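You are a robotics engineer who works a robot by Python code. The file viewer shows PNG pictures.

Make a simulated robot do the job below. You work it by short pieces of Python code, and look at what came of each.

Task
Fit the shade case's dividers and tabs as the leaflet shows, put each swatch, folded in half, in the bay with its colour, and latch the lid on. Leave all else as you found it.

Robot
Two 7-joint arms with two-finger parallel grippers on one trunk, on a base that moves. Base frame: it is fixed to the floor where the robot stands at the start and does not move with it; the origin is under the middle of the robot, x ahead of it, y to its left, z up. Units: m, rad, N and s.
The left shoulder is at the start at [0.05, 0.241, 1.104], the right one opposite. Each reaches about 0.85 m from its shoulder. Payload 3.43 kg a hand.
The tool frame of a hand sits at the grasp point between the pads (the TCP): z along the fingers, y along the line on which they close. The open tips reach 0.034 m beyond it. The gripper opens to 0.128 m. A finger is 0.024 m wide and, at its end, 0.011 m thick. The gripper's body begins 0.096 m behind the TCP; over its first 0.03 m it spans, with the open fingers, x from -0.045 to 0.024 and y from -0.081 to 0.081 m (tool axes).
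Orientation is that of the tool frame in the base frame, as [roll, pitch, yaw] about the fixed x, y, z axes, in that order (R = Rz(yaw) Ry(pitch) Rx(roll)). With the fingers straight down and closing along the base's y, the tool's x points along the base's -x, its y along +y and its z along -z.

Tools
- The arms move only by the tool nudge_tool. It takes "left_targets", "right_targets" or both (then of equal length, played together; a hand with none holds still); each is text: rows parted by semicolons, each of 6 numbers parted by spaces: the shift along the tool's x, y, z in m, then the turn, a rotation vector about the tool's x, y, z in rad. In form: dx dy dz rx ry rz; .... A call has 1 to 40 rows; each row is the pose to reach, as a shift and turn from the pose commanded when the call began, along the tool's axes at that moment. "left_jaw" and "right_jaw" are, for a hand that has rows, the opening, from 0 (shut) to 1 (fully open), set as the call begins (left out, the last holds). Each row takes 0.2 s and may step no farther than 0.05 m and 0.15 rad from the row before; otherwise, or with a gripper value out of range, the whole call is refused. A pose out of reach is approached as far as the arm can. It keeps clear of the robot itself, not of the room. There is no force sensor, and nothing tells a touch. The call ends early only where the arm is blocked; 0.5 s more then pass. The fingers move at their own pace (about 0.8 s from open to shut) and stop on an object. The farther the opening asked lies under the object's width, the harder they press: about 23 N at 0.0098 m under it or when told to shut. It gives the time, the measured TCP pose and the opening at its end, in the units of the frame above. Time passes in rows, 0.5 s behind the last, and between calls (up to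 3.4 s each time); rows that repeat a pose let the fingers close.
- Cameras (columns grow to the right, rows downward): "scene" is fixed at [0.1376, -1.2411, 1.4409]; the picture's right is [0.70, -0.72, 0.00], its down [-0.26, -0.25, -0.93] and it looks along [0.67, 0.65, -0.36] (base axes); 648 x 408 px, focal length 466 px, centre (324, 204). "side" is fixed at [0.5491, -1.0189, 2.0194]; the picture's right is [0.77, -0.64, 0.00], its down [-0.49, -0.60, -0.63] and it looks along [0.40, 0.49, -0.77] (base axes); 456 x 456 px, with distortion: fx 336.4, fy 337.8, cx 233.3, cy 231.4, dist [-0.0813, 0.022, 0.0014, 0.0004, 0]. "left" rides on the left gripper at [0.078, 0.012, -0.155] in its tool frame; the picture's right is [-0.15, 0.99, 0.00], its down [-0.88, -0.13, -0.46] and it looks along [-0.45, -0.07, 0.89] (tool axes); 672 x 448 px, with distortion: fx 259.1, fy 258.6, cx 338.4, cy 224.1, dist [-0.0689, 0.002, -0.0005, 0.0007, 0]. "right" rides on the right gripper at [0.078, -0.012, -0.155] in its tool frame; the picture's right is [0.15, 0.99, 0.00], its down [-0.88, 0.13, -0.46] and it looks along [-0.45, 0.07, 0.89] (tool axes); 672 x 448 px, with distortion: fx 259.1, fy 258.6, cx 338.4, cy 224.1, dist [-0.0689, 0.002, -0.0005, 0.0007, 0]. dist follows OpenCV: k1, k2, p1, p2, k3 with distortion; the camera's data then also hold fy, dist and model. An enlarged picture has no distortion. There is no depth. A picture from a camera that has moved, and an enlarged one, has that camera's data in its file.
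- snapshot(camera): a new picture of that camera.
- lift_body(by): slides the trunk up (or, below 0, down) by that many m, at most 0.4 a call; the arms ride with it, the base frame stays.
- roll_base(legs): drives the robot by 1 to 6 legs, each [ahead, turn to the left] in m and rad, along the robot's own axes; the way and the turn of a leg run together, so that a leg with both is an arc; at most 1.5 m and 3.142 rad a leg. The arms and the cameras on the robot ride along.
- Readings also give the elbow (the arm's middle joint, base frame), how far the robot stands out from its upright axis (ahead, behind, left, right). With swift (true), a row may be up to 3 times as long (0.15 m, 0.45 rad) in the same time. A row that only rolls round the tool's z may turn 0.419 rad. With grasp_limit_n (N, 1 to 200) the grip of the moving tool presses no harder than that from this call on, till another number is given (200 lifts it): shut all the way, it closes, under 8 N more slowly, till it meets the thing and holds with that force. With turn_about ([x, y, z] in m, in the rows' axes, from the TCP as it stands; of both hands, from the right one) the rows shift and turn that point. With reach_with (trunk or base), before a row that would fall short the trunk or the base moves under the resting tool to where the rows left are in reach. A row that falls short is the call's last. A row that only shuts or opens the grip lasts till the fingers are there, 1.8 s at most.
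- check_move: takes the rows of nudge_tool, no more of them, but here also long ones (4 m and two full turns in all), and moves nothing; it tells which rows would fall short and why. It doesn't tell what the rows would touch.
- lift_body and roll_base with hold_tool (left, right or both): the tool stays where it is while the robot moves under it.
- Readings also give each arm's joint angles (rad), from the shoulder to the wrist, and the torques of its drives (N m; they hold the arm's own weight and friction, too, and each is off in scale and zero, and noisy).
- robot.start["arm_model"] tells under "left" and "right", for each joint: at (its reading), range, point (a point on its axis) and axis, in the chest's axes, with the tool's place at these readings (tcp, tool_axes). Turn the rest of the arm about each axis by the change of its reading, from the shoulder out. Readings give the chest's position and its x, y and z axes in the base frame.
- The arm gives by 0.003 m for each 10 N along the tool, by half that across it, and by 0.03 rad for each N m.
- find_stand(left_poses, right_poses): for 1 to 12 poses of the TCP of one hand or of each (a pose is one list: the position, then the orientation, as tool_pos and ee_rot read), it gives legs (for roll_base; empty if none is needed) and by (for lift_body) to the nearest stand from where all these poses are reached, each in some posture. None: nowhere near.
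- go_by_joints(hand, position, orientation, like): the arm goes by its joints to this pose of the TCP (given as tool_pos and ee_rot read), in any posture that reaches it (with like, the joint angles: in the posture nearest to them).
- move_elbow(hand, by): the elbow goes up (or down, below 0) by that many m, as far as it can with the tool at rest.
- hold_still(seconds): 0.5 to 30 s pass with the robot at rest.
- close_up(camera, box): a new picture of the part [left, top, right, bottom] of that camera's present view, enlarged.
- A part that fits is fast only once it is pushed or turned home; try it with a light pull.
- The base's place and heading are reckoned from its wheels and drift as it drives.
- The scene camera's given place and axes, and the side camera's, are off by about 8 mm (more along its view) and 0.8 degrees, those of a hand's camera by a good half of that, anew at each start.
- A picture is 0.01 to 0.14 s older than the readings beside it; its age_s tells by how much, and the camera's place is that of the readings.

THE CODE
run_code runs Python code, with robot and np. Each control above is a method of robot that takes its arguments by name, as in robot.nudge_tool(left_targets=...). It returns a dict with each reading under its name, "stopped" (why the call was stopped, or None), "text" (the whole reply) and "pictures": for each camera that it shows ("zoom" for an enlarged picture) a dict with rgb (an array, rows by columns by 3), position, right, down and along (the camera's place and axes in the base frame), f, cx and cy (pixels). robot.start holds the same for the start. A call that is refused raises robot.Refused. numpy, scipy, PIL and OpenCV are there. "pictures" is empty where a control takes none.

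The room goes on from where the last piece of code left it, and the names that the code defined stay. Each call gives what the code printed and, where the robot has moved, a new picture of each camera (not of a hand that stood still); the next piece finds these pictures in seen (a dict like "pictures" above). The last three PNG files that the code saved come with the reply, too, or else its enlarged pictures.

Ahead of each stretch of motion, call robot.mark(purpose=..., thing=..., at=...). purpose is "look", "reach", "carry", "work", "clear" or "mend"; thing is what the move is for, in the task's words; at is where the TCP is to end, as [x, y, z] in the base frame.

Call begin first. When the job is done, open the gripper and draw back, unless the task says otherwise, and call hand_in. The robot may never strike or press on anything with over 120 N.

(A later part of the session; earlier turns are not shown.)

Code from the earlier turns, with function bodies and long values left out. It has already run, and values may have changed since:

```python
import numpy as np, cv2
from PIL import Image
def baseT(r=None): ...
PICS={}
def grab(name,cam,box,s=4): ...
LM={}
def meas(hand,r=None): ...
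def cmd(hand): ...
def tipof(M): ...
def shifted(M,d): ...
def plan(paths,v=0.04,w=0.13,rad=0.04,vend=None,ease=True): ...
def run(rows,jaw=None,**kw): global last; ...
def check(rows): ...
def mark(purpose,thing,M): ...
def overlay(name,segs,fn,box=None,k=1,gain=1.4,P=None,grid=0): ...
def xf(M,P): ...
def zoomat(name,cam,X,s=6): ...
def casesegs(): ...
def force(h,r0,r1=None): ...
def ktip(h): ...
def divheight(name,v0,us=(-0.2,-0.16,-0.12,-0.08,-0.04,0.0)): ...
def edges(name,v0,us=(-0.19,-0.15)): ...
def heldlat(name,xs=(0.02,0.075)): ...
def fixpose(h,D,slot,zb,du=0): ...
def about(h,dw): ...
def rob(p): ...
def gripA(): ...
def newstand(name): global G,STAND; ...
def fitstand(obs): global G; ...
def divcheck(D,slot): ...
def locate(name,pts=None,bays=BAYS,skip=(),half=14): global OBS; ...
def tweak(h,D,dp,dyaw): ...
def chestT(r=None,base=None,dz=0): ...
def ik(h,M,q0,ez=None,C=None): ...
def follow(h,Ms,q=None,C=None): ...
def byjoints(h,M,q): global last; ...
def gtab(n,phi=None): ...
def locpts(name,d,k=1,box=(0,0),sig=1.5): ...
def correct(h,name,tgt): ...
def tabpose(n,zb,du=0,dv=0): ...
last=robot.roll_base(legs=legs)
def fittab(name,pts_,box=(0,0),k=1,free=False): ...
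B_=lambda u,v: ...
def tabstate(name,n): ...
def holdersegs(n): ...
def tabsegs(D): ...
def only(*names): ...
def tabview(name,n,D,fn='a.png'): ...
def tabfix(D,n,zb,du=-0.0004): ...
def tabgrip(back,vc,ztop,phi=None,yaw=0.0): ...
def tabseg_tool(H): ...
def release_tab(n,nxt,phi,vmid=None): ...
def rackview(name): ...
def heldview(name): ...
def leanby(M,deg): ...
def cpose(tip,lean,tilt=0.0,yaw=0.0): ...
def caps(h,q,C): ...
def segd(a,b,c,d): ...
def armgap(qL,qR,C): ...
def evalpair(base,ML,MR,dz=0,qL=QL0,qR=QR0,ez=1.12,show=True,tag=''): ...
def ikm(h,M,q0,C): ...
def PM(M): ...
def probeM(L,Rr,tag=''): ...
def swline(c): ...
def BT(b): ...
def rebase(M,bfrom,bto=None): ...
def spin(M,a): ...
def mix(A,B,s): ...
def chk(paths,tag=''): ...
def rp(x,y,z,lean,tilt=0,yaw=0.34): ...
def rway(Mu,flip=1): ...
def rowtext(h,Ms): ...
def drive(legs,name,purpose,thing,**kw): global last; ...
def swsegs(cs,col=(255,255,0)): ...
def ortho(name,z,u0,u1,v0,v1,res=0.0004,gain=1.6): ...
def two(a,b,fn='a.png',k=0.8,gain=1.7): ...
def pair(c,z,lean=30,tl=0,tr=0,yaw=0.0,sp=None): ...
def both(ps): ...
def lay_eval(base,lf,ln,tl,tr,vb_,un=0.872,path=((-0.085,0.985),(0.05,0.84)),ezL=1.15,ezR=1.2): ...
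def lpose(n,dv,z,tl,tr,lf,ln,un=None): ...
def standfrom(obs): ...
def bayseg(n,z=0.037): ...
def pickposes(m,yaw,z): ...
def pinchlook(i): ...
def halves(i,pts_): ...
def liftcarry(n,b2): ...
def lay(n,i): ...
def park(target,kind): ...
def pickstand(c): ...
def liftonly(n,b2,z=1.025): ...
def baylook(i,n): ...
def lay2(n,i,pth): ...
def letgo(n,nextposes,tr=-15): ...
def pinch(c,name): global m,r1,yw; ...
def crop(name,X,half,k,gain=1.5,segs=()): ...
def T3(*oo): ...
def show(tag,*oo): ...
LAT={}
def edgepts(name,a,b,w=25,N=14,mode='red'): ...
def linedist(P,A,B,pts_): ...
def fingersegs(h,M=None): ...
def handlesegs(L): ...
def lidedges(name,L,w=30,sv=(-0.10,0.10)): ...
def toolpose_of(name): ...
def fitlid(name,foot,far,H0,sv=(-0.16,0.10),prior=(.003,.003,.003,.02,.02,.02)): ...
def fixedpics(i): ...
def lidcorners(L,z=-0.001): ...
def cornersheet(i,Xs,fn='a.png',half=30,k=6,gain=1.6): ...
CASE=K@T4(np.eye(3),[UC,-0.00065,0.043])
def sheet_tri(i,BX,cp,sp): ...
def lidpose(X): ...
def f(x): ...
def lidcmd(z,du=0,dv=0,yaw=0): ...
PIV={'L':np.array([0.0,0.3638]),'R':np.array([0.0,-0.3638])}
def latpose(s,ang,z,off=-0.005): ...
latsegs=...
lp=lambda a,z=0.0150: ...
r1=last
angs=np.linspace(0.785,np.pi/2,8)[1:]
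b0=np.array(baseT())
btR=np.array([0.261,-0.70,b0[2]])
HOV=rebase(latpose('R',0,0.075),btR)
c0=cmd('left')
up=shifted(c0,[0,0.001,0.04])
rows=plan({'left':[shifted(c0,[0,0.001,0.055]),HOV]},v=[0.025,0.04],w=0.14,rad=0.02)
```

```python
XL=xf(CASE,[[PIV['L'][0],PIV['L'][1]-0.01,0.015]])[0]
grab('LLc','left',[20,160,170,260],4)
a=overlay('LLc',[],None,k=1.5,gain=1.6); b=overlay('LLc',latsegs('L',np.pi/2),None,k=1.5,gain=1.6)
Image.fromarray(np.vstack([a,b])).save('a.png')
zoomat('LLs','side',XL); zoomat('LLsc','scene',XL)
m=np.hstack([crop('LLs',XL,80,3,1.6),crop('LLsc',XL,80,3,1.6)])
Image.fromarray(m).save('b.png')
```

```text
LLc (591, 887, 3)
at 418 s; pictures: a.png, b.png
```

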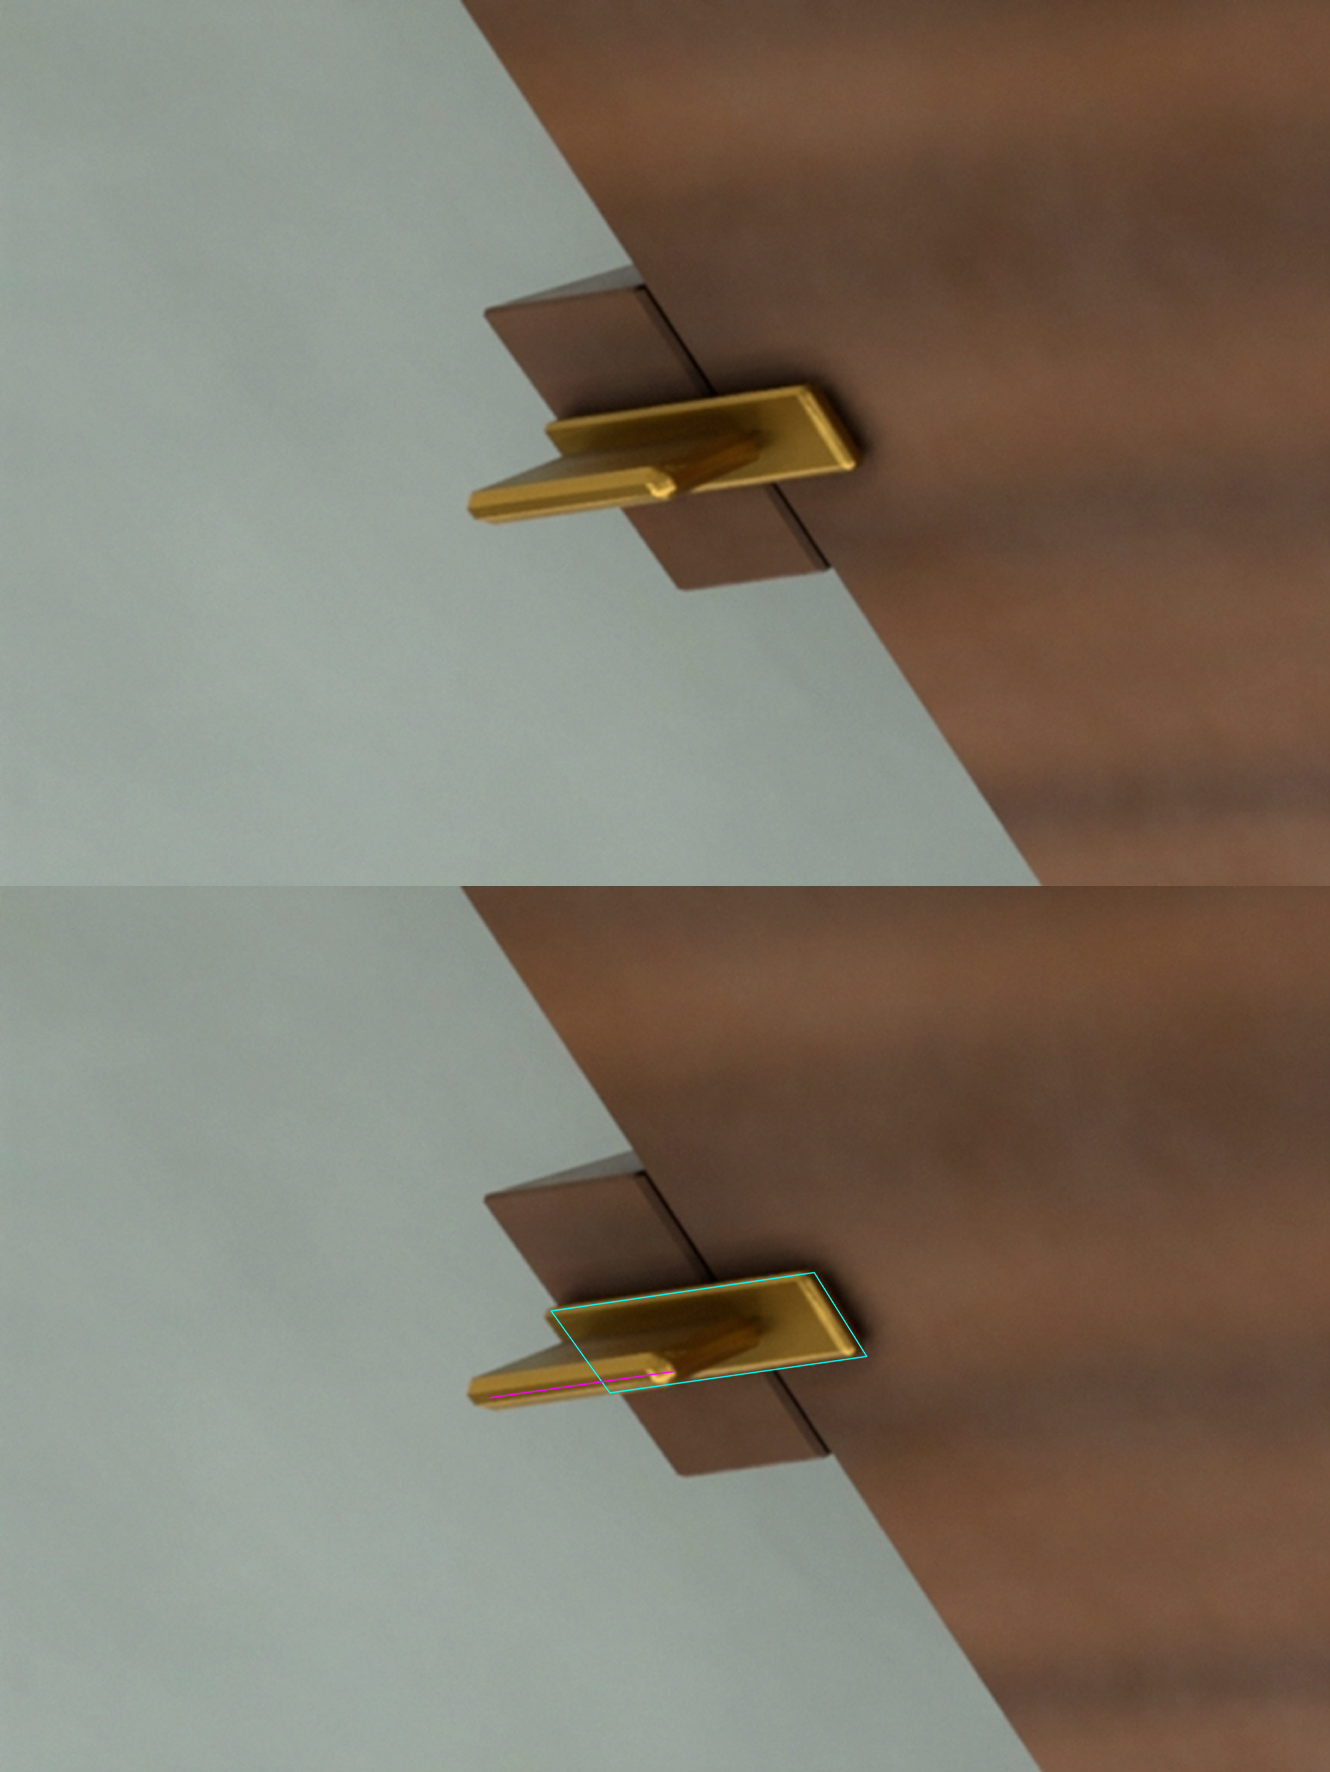

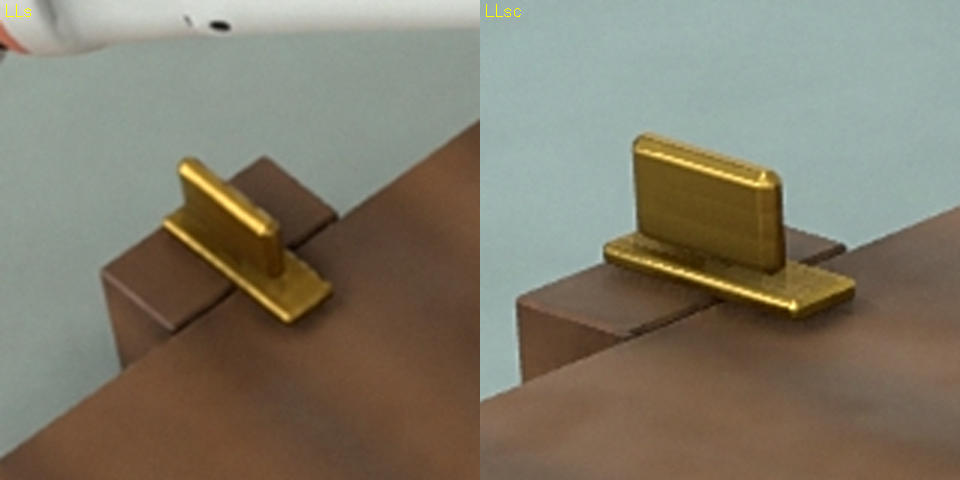

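```python
d=(b0[1]-btR[1])/abs(np.sin(b0[2]))
print(d)
drive([[float(d),0.0]],'E1','reach','right latch')
XR=xf(CASE,[[PIV['R'][0],PIV['R'][1],0.015]])[0]
grab('RL1','left',[250,90,430,250],5)
a=overlay('RL1',latsegs('R',0)+[([LAT[k]],(255,0,0)) for k in LAT if k.startswith('R post')],'a.png',k=1,gain=1.6)
```

```text
0.4294761781845746
t 420.7 None []
aimed [ 0.261 -0.7   -1.564] odometry [ 0.263 -0.705 -1.555]
left tip [ 0.9861 -0.9086  0.9528] err [0. 0. 0.] rot [0. 0. 0.] gap 0.0259 
   q [0.979, 1.923, -0.876, 1.248, -1.426, 1.751, 0.974] elbow [ 0.8001 -0.6743  1.1654] 
   tq [0.26, 8.0, 4.73, -1.41, 0.08, -0.36, -0.04]
right tip [ 0.1191 -1.1378  0.9823] err [0. 0. 0.] rot [0. 0. 0.] gap 0.0162 
   q [1.885, 0.78, -1.449, 2.049, -1.442, 1.649, -2.056] elbow [-0.175  -0.9841  1.175 ] 
   tq [12.1, -0.35, 5.3, -2.42, -0.27, -0.11, 0.03]
RL1 (822, 936, 3)
at 421 s; pictures: scene, right, left, side, a.png
```

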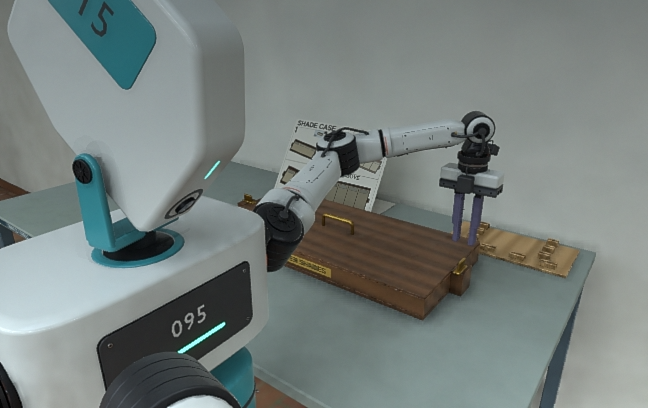

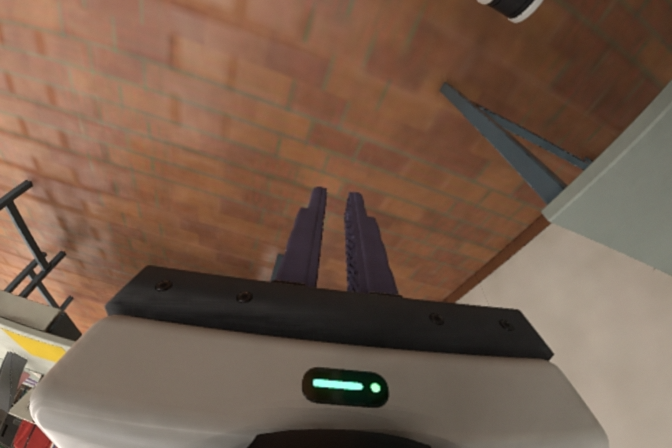

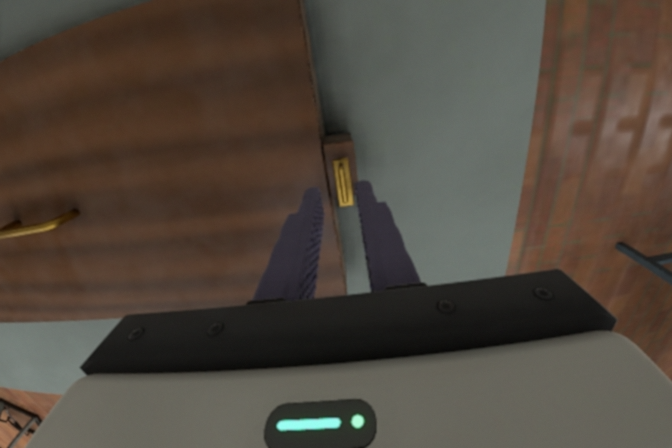

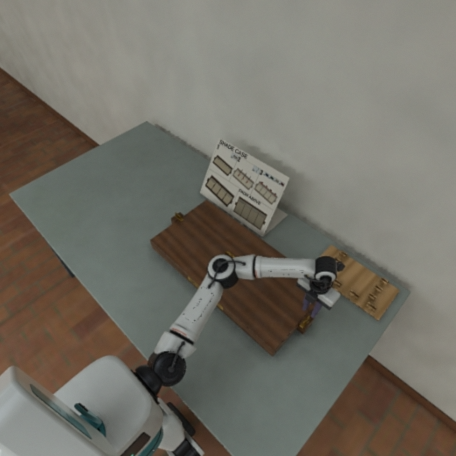

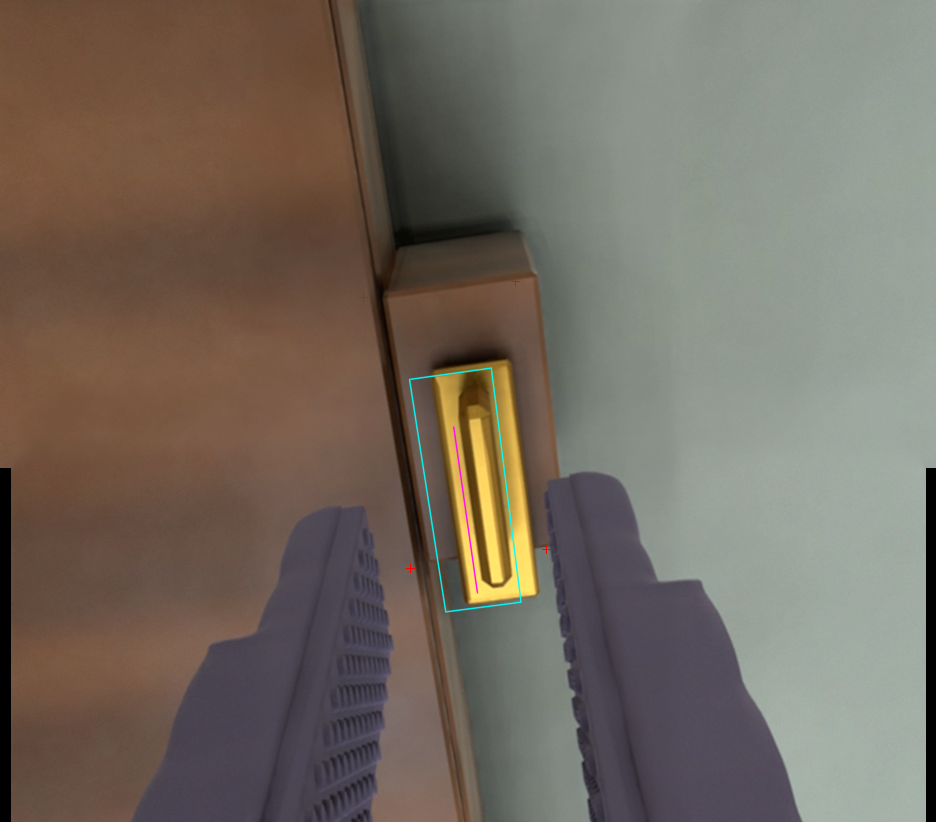

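```python
LM.update(LAT)
standfrom([('RL1',1,{'R postBin':(386,295),'R postBout':(537,275),'R postFin':(430,561),'R barBout':(510,361),'R barFout':(537,595),'R barFin':(468,602)})])
grab('RL2','left',[0,0,480,330],3)
a=overlay('RL1',latsegs('R',0)+[([LAT[k]],(255,0,0)) for k in LAT if k.startswith('R post')],'a.png',k=1.3,gain=1.6)
print([k for k in LM][:80])
hl=0.3485
segs=[(xf(CASE,[[u,-hl,0.007] for u in np.linspace(-0.17,0.17,9)]),(0,255,0))]+latsegs('R',0)+[(xf(CASE,[[0,-.05,.051],[0,.05,.051]]),(0,255,0))]
overlay('RL2',segs,'b.png',k=1,gain=1.6)
print(meas('left'),latpose('R',0,0.075))
```

```text
stand [ 0.0034 -0.0098 -0.0762] res px [-0.4 -0.7 -0.   0.3 -0.1  0.5  0.3  0.2  0.4 -0.3 -0.2  0. ] base [ 0.263  -0.7005 -1.5547]
RL2 (1364, 1912, 3)
['A L', 'A R', 'B L', 'B R', 'C L', 'C R', 'GREEN BL', 'GREEN BR', 'GREEN FL', 'GREEN FR', 'bBL', 'bBR', 'bFL', 'bFR', 'bar BR', 'bar FL', 'bar FR', 'blue L', 'blue R', 'blue hold BR', 'blue hold TL', 'blue hold TR', 'blue post L', 'blue post R', 'cBL', 'cBR', 'cFL', 'cFR', 'cream L', 'cream R', 'g block L', 'g block R', 'gBL', 'gBR', 'gFL', 'gFR', 'green L', 'green R', 'green hold TL', 'green hold TR', 'hold2 back L', 'hold2 back R', 'inner BR', 'inner FR', 'kBL', 'kFL', 'kFR', 'kFRb', 'lBL', 'lBR', 'lFL', 'lFR', 'latch fin B', 'latch fin F', 'outer BR', 'pB', 'pTL', 'pTR', 'post BR', 'post FR', 'post FR bot', 'rBL', 'rBR', 'rFL', 'rFR', 'rack BL', 'rack BR', 'rack FR', 'red L', 'red R', 'rib3 L bot', 'rib3 L top', 'rib3 R bot', 'rib3 R top', 'tBL', 'tBR', 'BLUE BL', 'BLUE FL', 'RED BL', 'RED BR']
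[[ 0.9999  0.0113  0.0051  0.9856]
 [ 0.0113 -0.9999 -0.0055 -0.9041]
 [ 0.005   0.0056 -1.      0.9868]
 [ 0.      0.      0.      1.    ]] [[ 1.      0.0043  0.      0.9822]
 [ 0.0043 -1.      0.     -0.9083]
 [ 0.      0.     -1.      0.9852]
 [ 0.      0.      0.      1.    ]]
at 421 s; pictures: a.png, b.png
```

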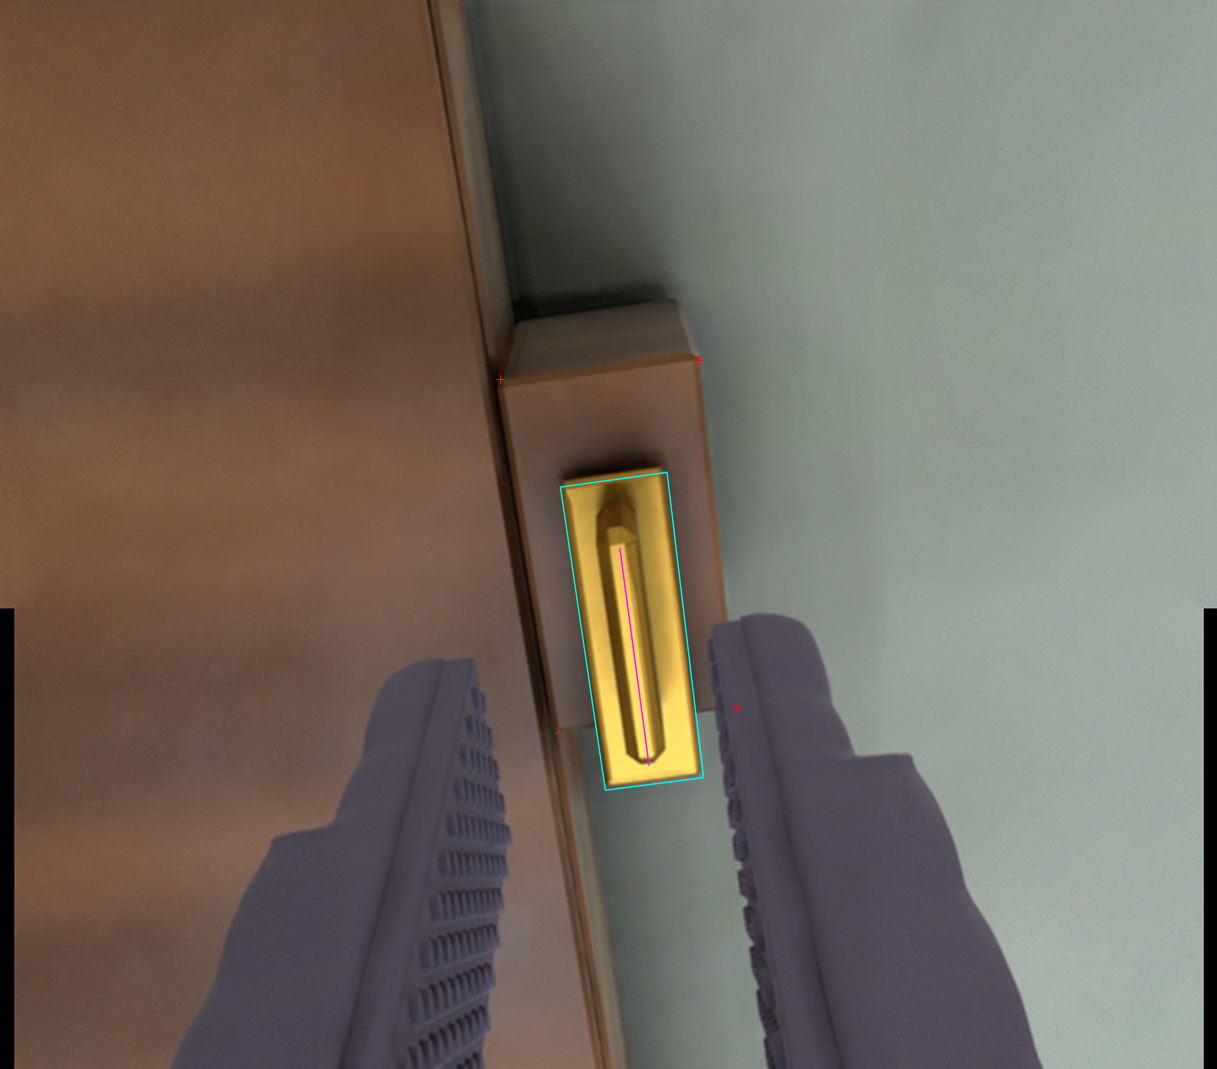

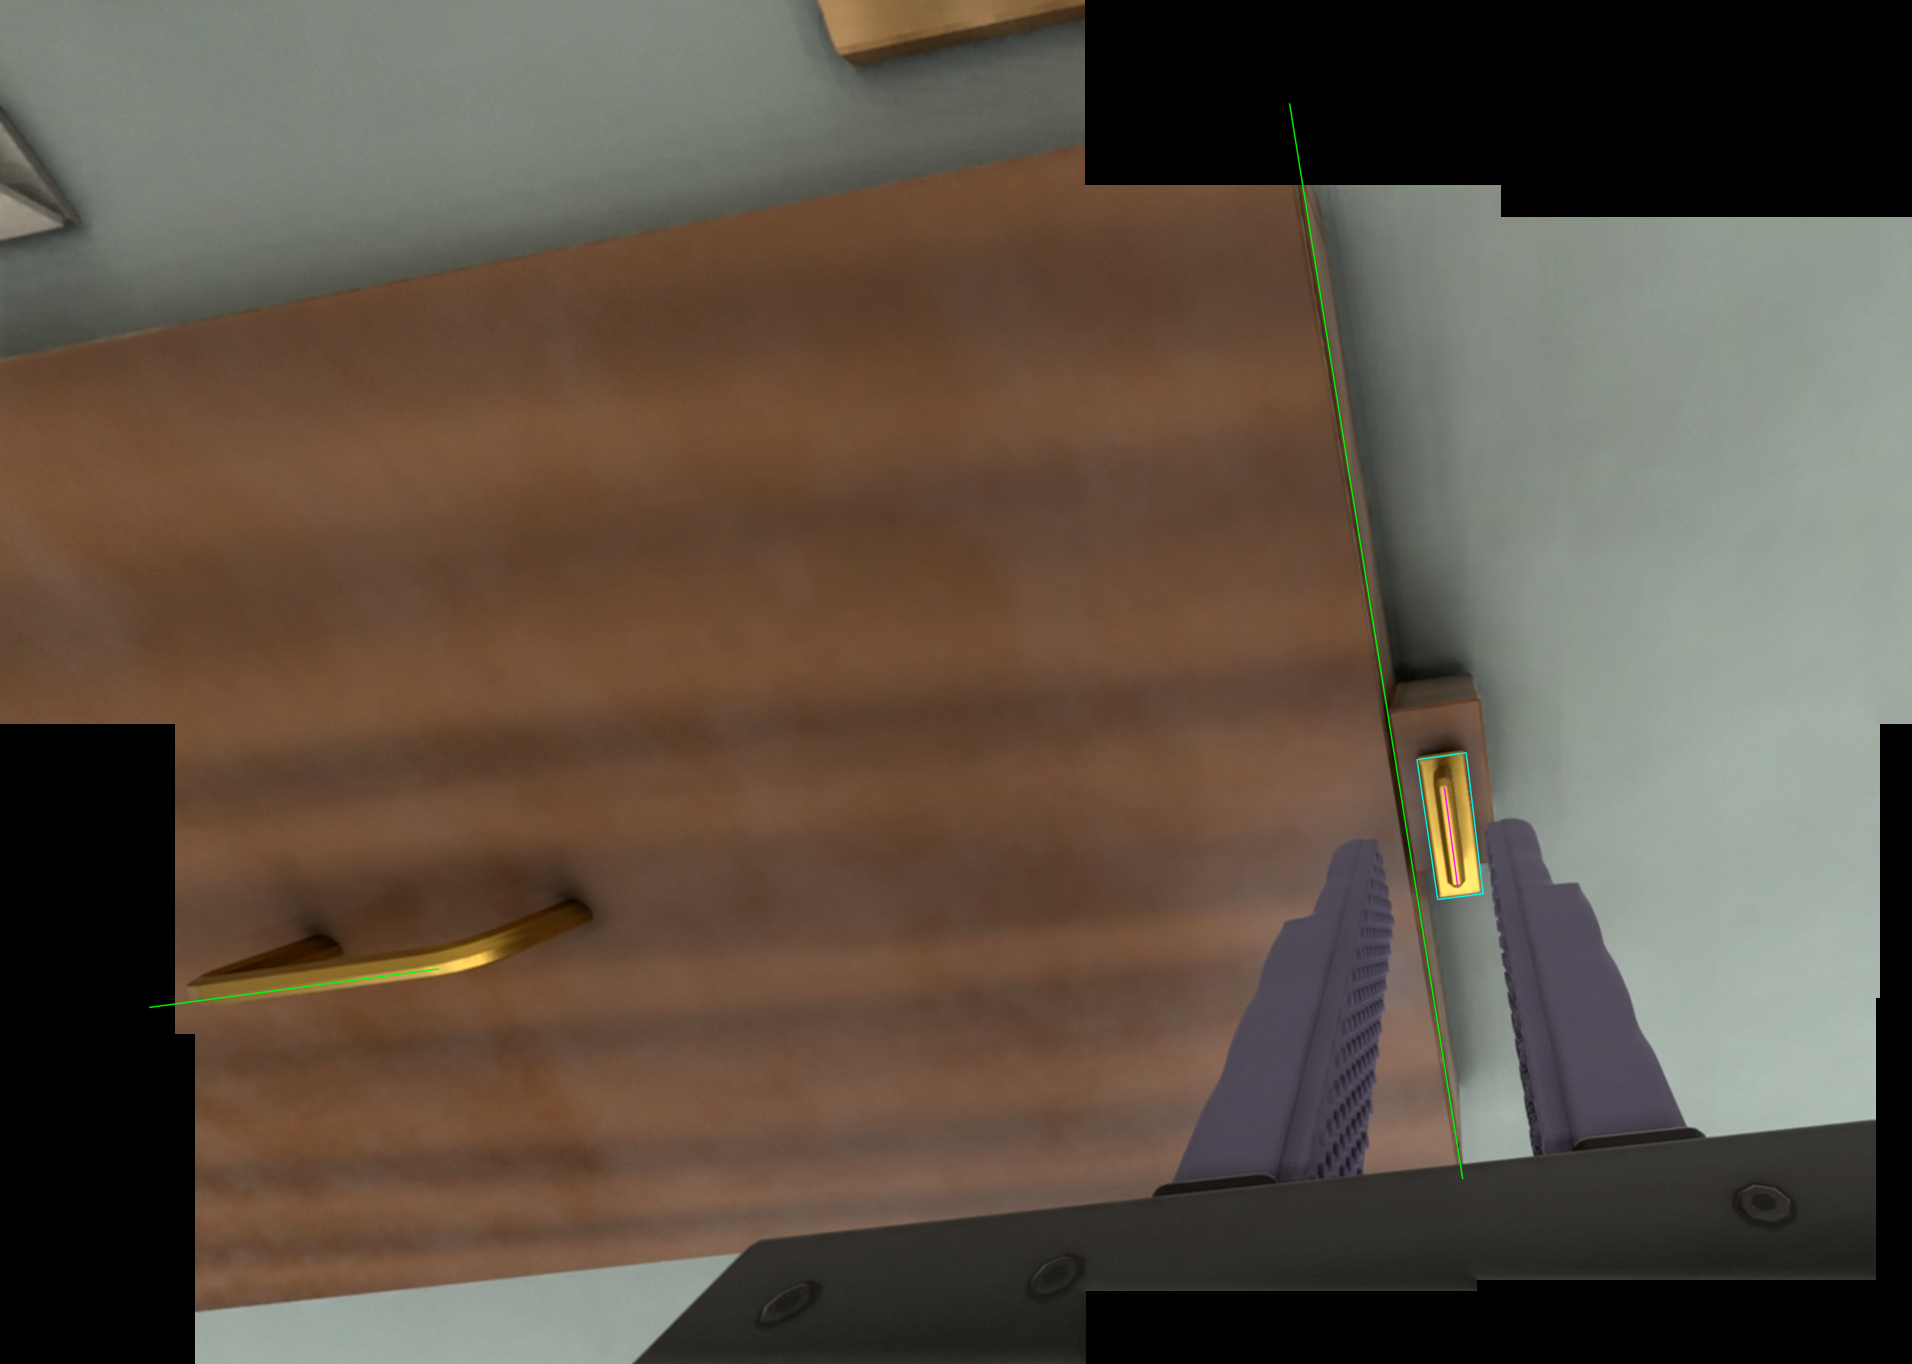

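```python
P0=latpose('R',0,0.0155)
rows=plan({'left':[latpose('R',0,0.05),P0]},v=0.02,rad=0.015)
print(check(rows))
mark('reach','right latch',P0)
run(rows)
r2=last
grab('RL3','left',[270,120,410,240],6)
overlay('RL3',latsegs('R',0),'a.png',k=1,gain=1.6)
```

```text
6 rows: every row is in reach
{'stopped': None, 'text': 'every row is in reach', 'every row is in reach': '', 'pictures': {}}
rows 6 t 422.2 stopped None ["left joints allow a turn about the tool's z of: [4.014, -1.92]"]
left tip [ 0.9813 -0.9087  0.8904] err [-0.8627 -0.4821 -1.3216] rot [2.5883 1.0111 0.0089] gap 0.0259 
   q [0.993, 1.934, -1.091, 1.319, -1.363, 1.559, 0.99] elbow [ 0.8019 -0.6694  1.1596] 
   tq [-0.67, 7.07, 5.49, -2.43, -0.04, -0.24, -0.03]
RL3 (732, 860, 3)
at 422 s; pictures: scene, left, side, a.png
```

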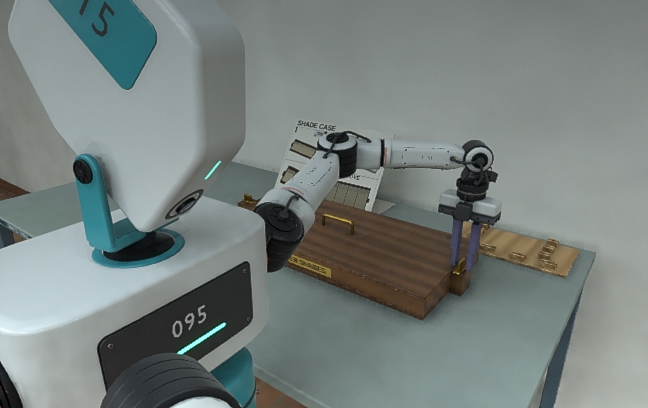

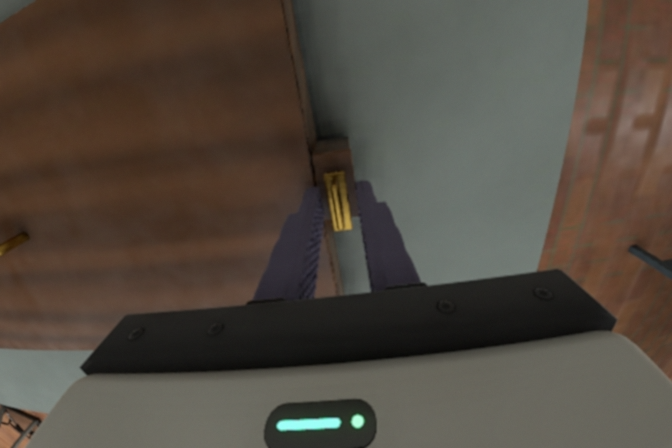

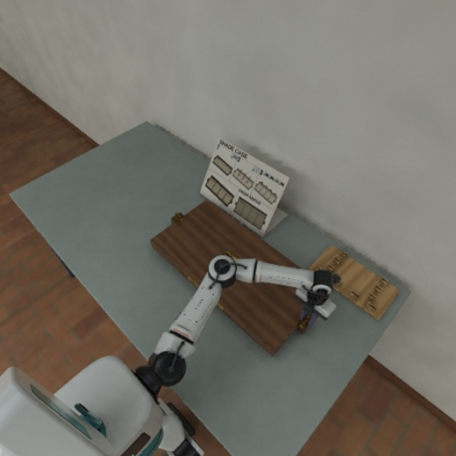

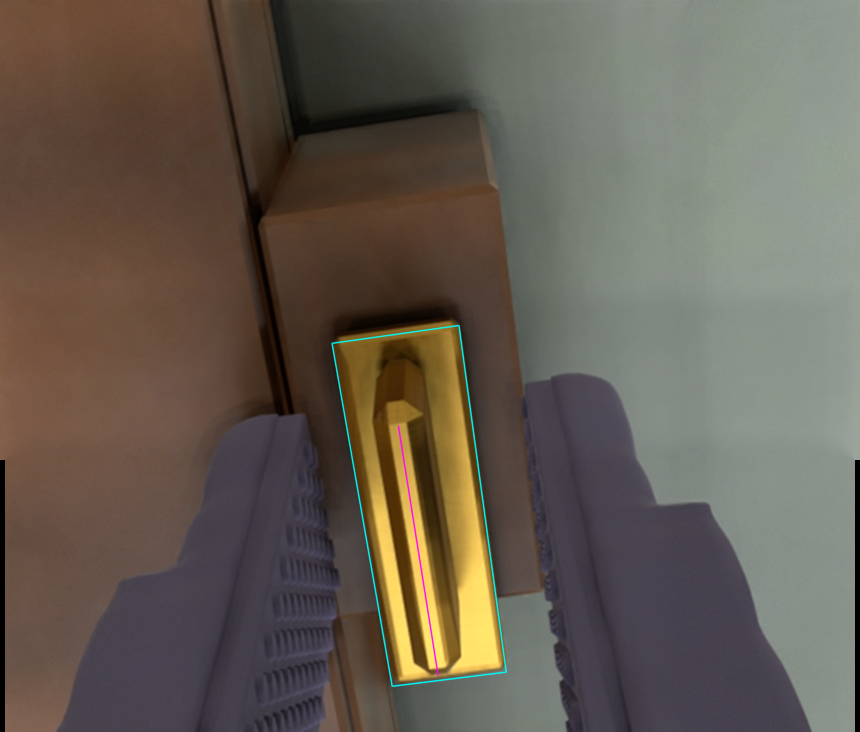

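```python
zoomat('RLs','side',XR); zoomat('RLsc','scene',XR)
m=np.hstack([crop('RLs',XR,110,3,1.8),crop('RLsc',XR,110,3,1.8)])
Image.fromarray(m).save('b.png')
```

```text
at 422 s; pictures: b.png
```

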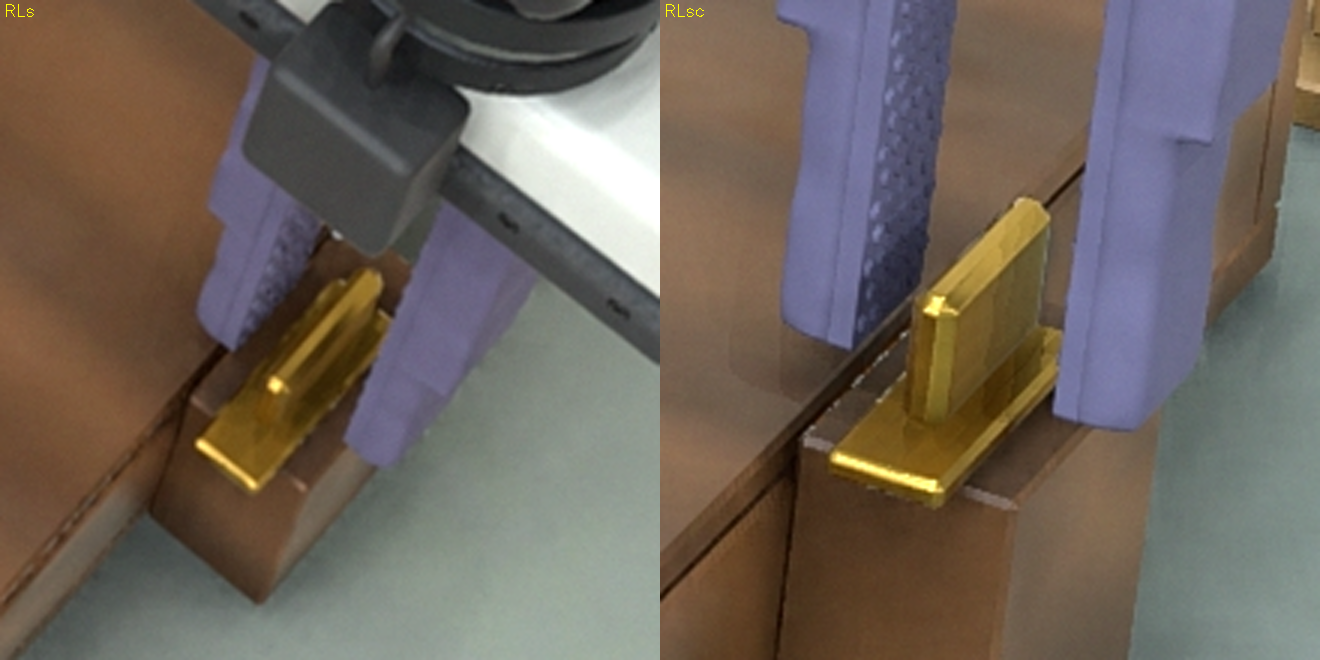

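```python
dR=[0,0.0012,0]
rp=lambda a,z=0.0158: shifted(latpose('R',a,z),dR)
run({'left':[rp(0)]},jaw=0.0)
r3=last
print(force('left',r2))
gap=last['left_gripper_opening'] if 'left_gripper_opening' in last else None
print([k for k in last if k.startswith('left')])
st=np.r_[0.4,0.75,np.ones(11),0.6,0.3];angs=-np.cumsum(st)/st.sum()*np.pi/2
rowsR=[rp(a) for a in angs]
print(check({'left':rowsR}))
```

```text
rows 1 t 423.0 stopped None ["left joints allow a turn about the tool's z of: [4.014, -2.094]"]
left tip [ 0.9814 -0.908   0.8925] err [-0.8275 -0.9759  0.4784] rot [2.5873 1.0137 2.0089] gap 0.0057 
   q [0.993, 1.939, -1.091, 1.319, -1.361, 1.559, 0.988] elbow [ 0.8001 -0.6688  1.1611] 
   tq [-0.93, 6.83, 5.3, -2.07, -0.08, -0.37, -0.02]
[ 0.3 -0.3 -1.1]
['left_tool_pos', 'left_ee_rot', 'left_finger_gap', 'left_joint angles', 'left_joint torques', 'left_elbow', "left joints allow a turn about the tool's z of"]
15 rows: every row is in reach
{'stopped': None, 'text': 'every row is in reach', 'every row is in reach': '', 'pictures': {}}
at 423 s; pictures: scene, left, side
```

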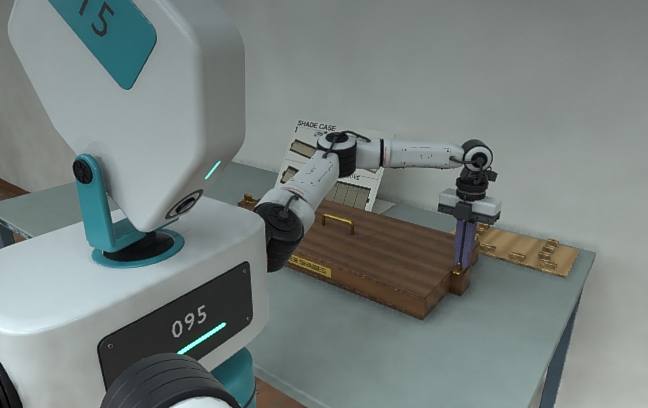

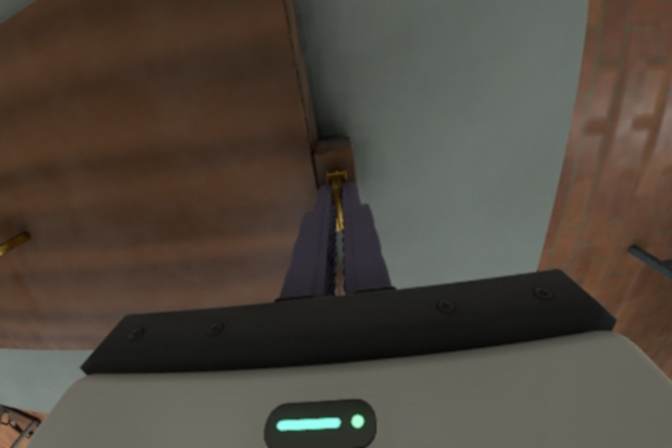

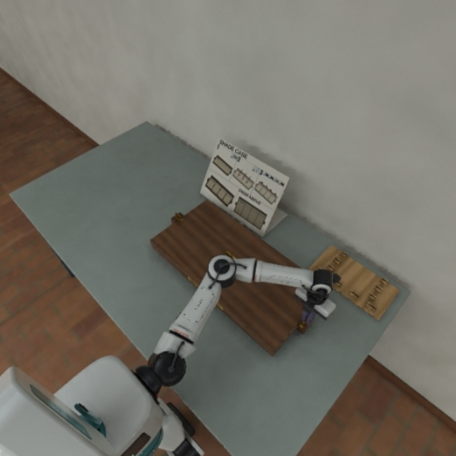

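```python
mark('work','right latch',rowsR[-1])
run({'left':rowsR})
print(force('left',r3)); print(meas('left'))
zoomat('RLs2','side',XR); zoomat('RLsc2','scene',XR)
m=np.hstack([crop('RLs2',XR,110,3,1.8),crop('RLsc2',XR,110,3,1.8)])
Image.fromarray(m).save('b.png')
```

```text
rows 15 t 426.3 stopped None ["left joints allow a turn about the tool's z of: [2.269, -3.665]"]
left tip [ 0.9876 -0.9015  0.8925] err [0.3541 0.5489 0.4784] rot [ 2.009  -1.5813  2.805 ] gap 0.0057 
   q [1.059, 1.932, -1.126, 1.304, -1.396, 1.581, -0.595] elbow [ 0.8009 -0.6647  1.1529] 
   tq [-0.13, 4.07, 6.45, -0.36, 0.95, -0.67, -0.11]
[-2.8 -3.7 -0.4]
[[ 0.0071 -1.      0.0016  0.9876]
 [-1.     -0.0071  0.002  -0.9015]
 [-0.002  -0.0016 -1.      0.9265]
 [ 0.      0.      0.      1.    ]]
at 426 s; pictures: scene, left, side, b.png
```

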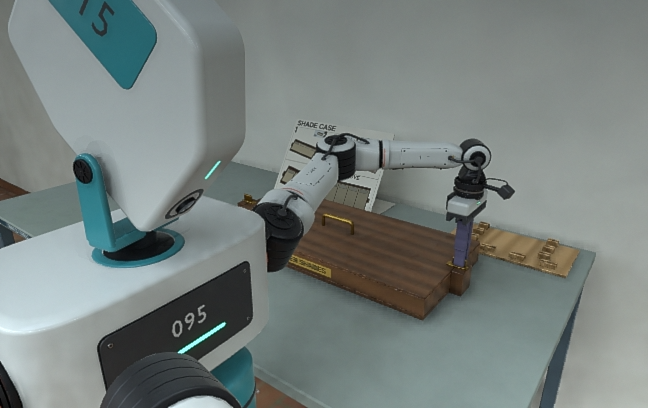

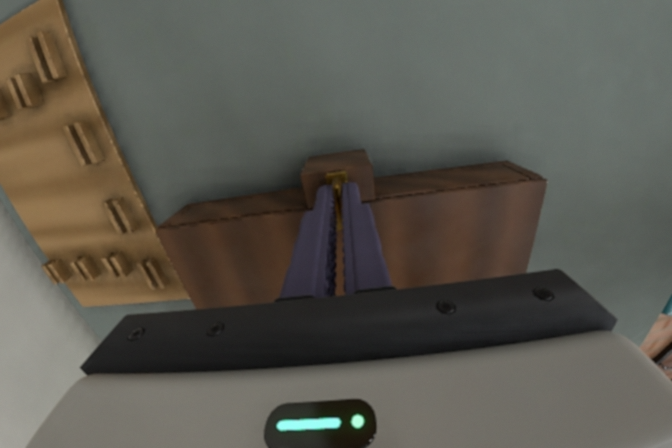

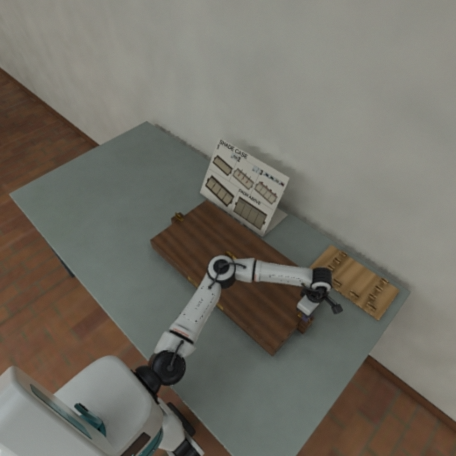

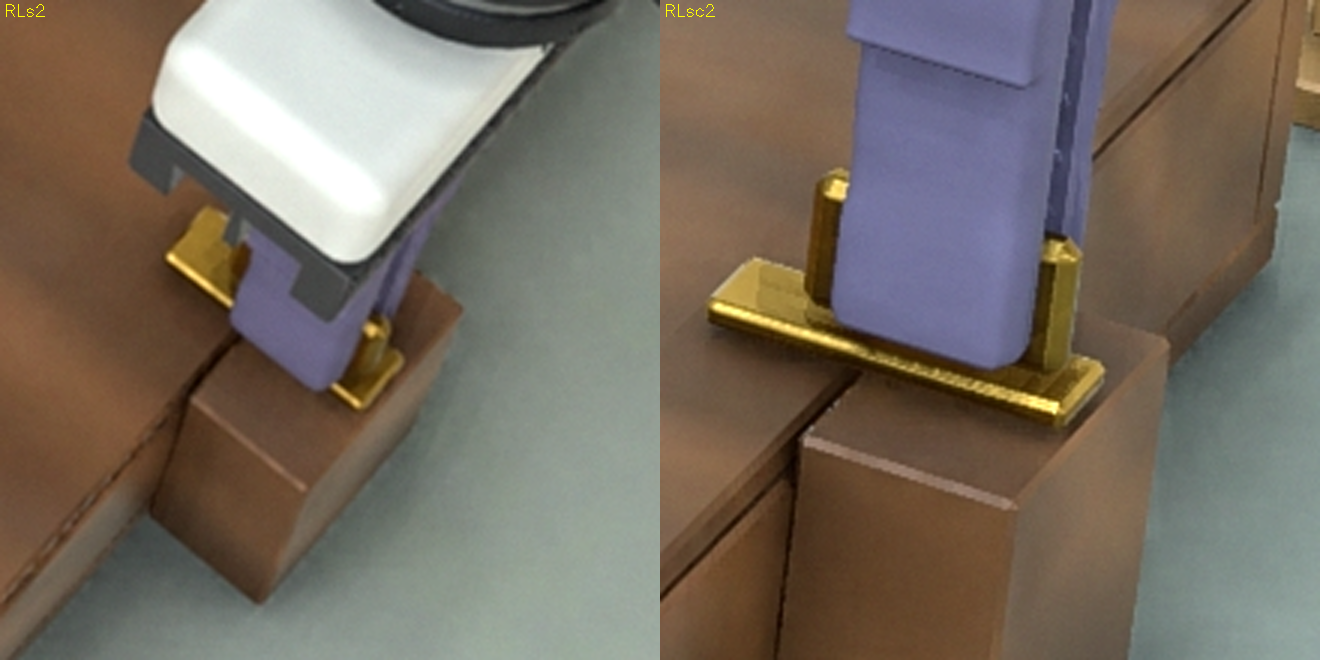

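```python
c0=cmd('left')
END=shifted(c0,[-0.22,-0.10,0.12])
rows=plan({'left':[shifted(c0,[0,0,0.07]),END]},v=[0.025,0.04],w=0.14,rad=0.035)
print([np.round(tipof(M),3).tolist() for M in rows['left']])
r=check(rows)
assert 'every row is in reach' in r['text']
mark('clear','right latch',END)
run({'left':[c0]},jaw=0.026)
rows=plan({'left':[shifted(c0,[0,0,0.07]),END]},v=[0.025,0.04],w=0.14,rad=0.035)
run(rows,jaw=0.05)
zoomat('RLs3','side',XR); zoomat('RLsc3','scene',XR);zoomat('LLs3','side',XL); zoomat('LLsc3','scene',XL)
m=np.vstack([np.hstack([crop('RLs3',XR,100,2.5,1.8),crop('RLsc3',XR,100,2.5,1.8)]),np.hstack([crop('LLs3',XL,100,2.5,1.8),crop('LLsc3',XL,100,2.5,1.8)])])
Image.fromarray(m).save('b.png')
```

```text
[[0.987, -0.902, 0.901], [0.987, -0.902, 0.917], [0.986, -0.903, 0.942], [0.969, -0.91, 0.964], [0.935, -0.926, 0.974], [0.9, -0.942, 0.982], [0.866, -0.957, 0.99], [0.831, -0.973, 0.997], [0.797, -0.989, 1.005], [0.776, -0.998, 1.01], [0.767, -1.002, 1.012]]
11 rows: every row is in reach
rows 1 t 427.2 stopped None ["left joints allow a turn about the tool's z of: [2.269, -3.665]"]
left tip [ 0.9852 -0.9035  0.8923] err [-1.9683 -1.4451  0.2784] rot [ 0.0016 -0.5927 -3.1934] gap 0.0255 
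   q [1.059, 1.932, -1.126, 1.307, -1.393, 1.58, -0.599] elbow [ 0.8009 -0.6647  1.1529] 
   tq [-0.17, 6.99, 5.21, -1.69, 0.13, -0.32, -0.05]
rows 11 t 429.9 stopped None ["left joints allow a turn about the tool's z of: [3.142, -3.142]"]
left tip [ 0.7672 -1.004   1.0114] err [-0.1088 -1.9229 -0.6216] rot [ 0.007  -2.5926 -3.1934] gap 0.0497 
   q [0.429, 1.997, -0.178, 1.819, -1.122, 1.737, 0.141] elbow [ 0.7888 -0.7075  1.2251] 
   tq [2.08, 9.03, 5.02, -3.56, 0.09, -0.18, -0.03]
at 430 s; pictures: scene, left, side, b.png
```

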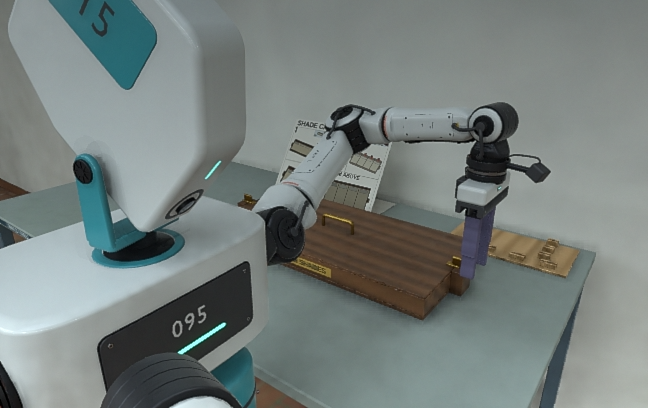

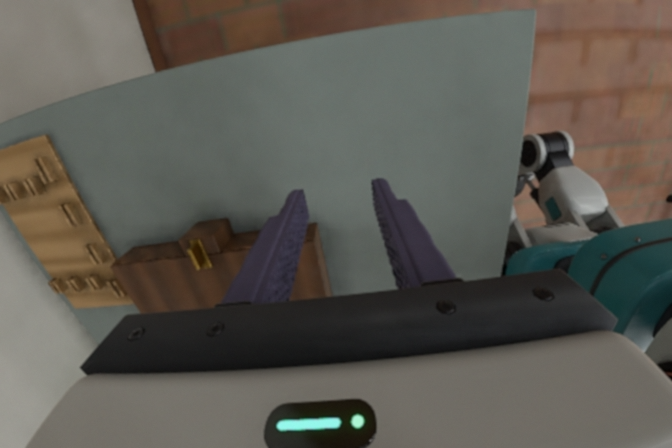

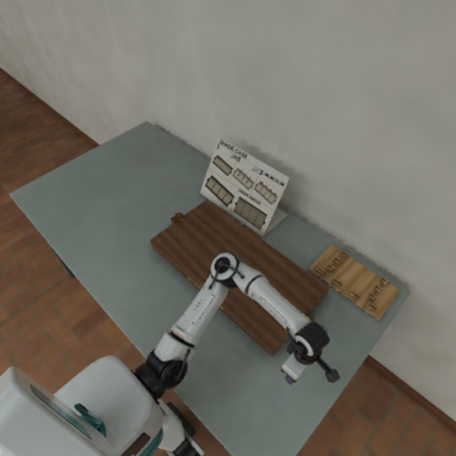

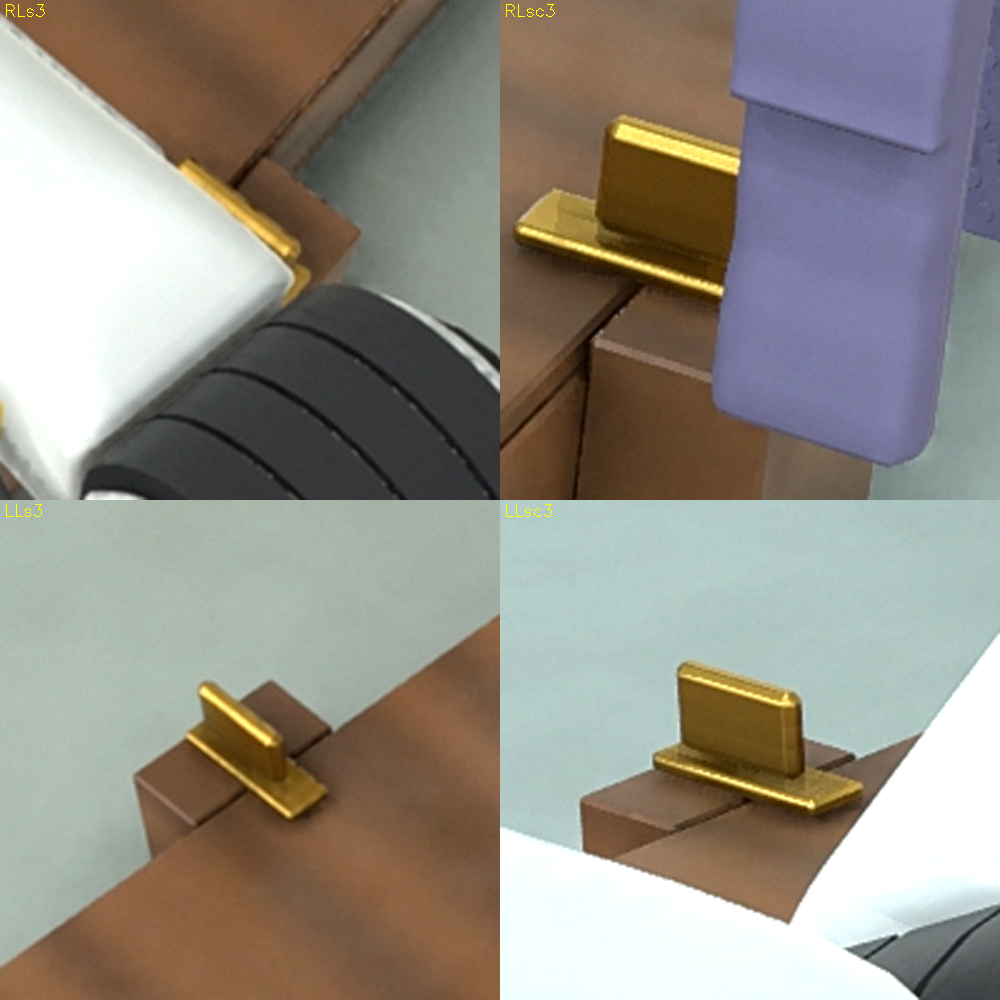

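```python
grab('RL4','left',[140,195,270,295],6)
a=overlay('RL4',[],None,k=0.8,gain=1.8); b=overlay('RL4',latsegs('R',-np.pi/2),None,k=0.8,gain=1.8)
Image.fromarray(np.hstack([a,b])).save('a.png')
s0=robot.start['pictures'];n1=robot.snapshot(camera='scene')['pictures']['scene']['rgb'];n2=robot.snapshot(camera='side')['pictures']['side']['rgb']
top=np.hstack([s0['scene']['rgb'],n1]);bot=np.hstack([cv2.resize(s0['side']['rgb'],(648,648)),cv2.resize(n2,(648,648))])
Image.fromarray(np.vstack([top,bot])).save('b.png')
z=robot.close_up(camera='side',box=[195,130,300,235])['pictures']['zoom']['rgb']
Image.fromarray(cv2.resize(z,None,fx=2,fy=2,interpolation=cv2.INTER_CUBIC)).save('c.png')
print([k for k in PICS if 'leaf' in k.lower() or k.startswith('LF')])
```

```text
RL4 (647, 843, 3)
[]
at 430 s; pictures: a.png, b.png, c.png
```

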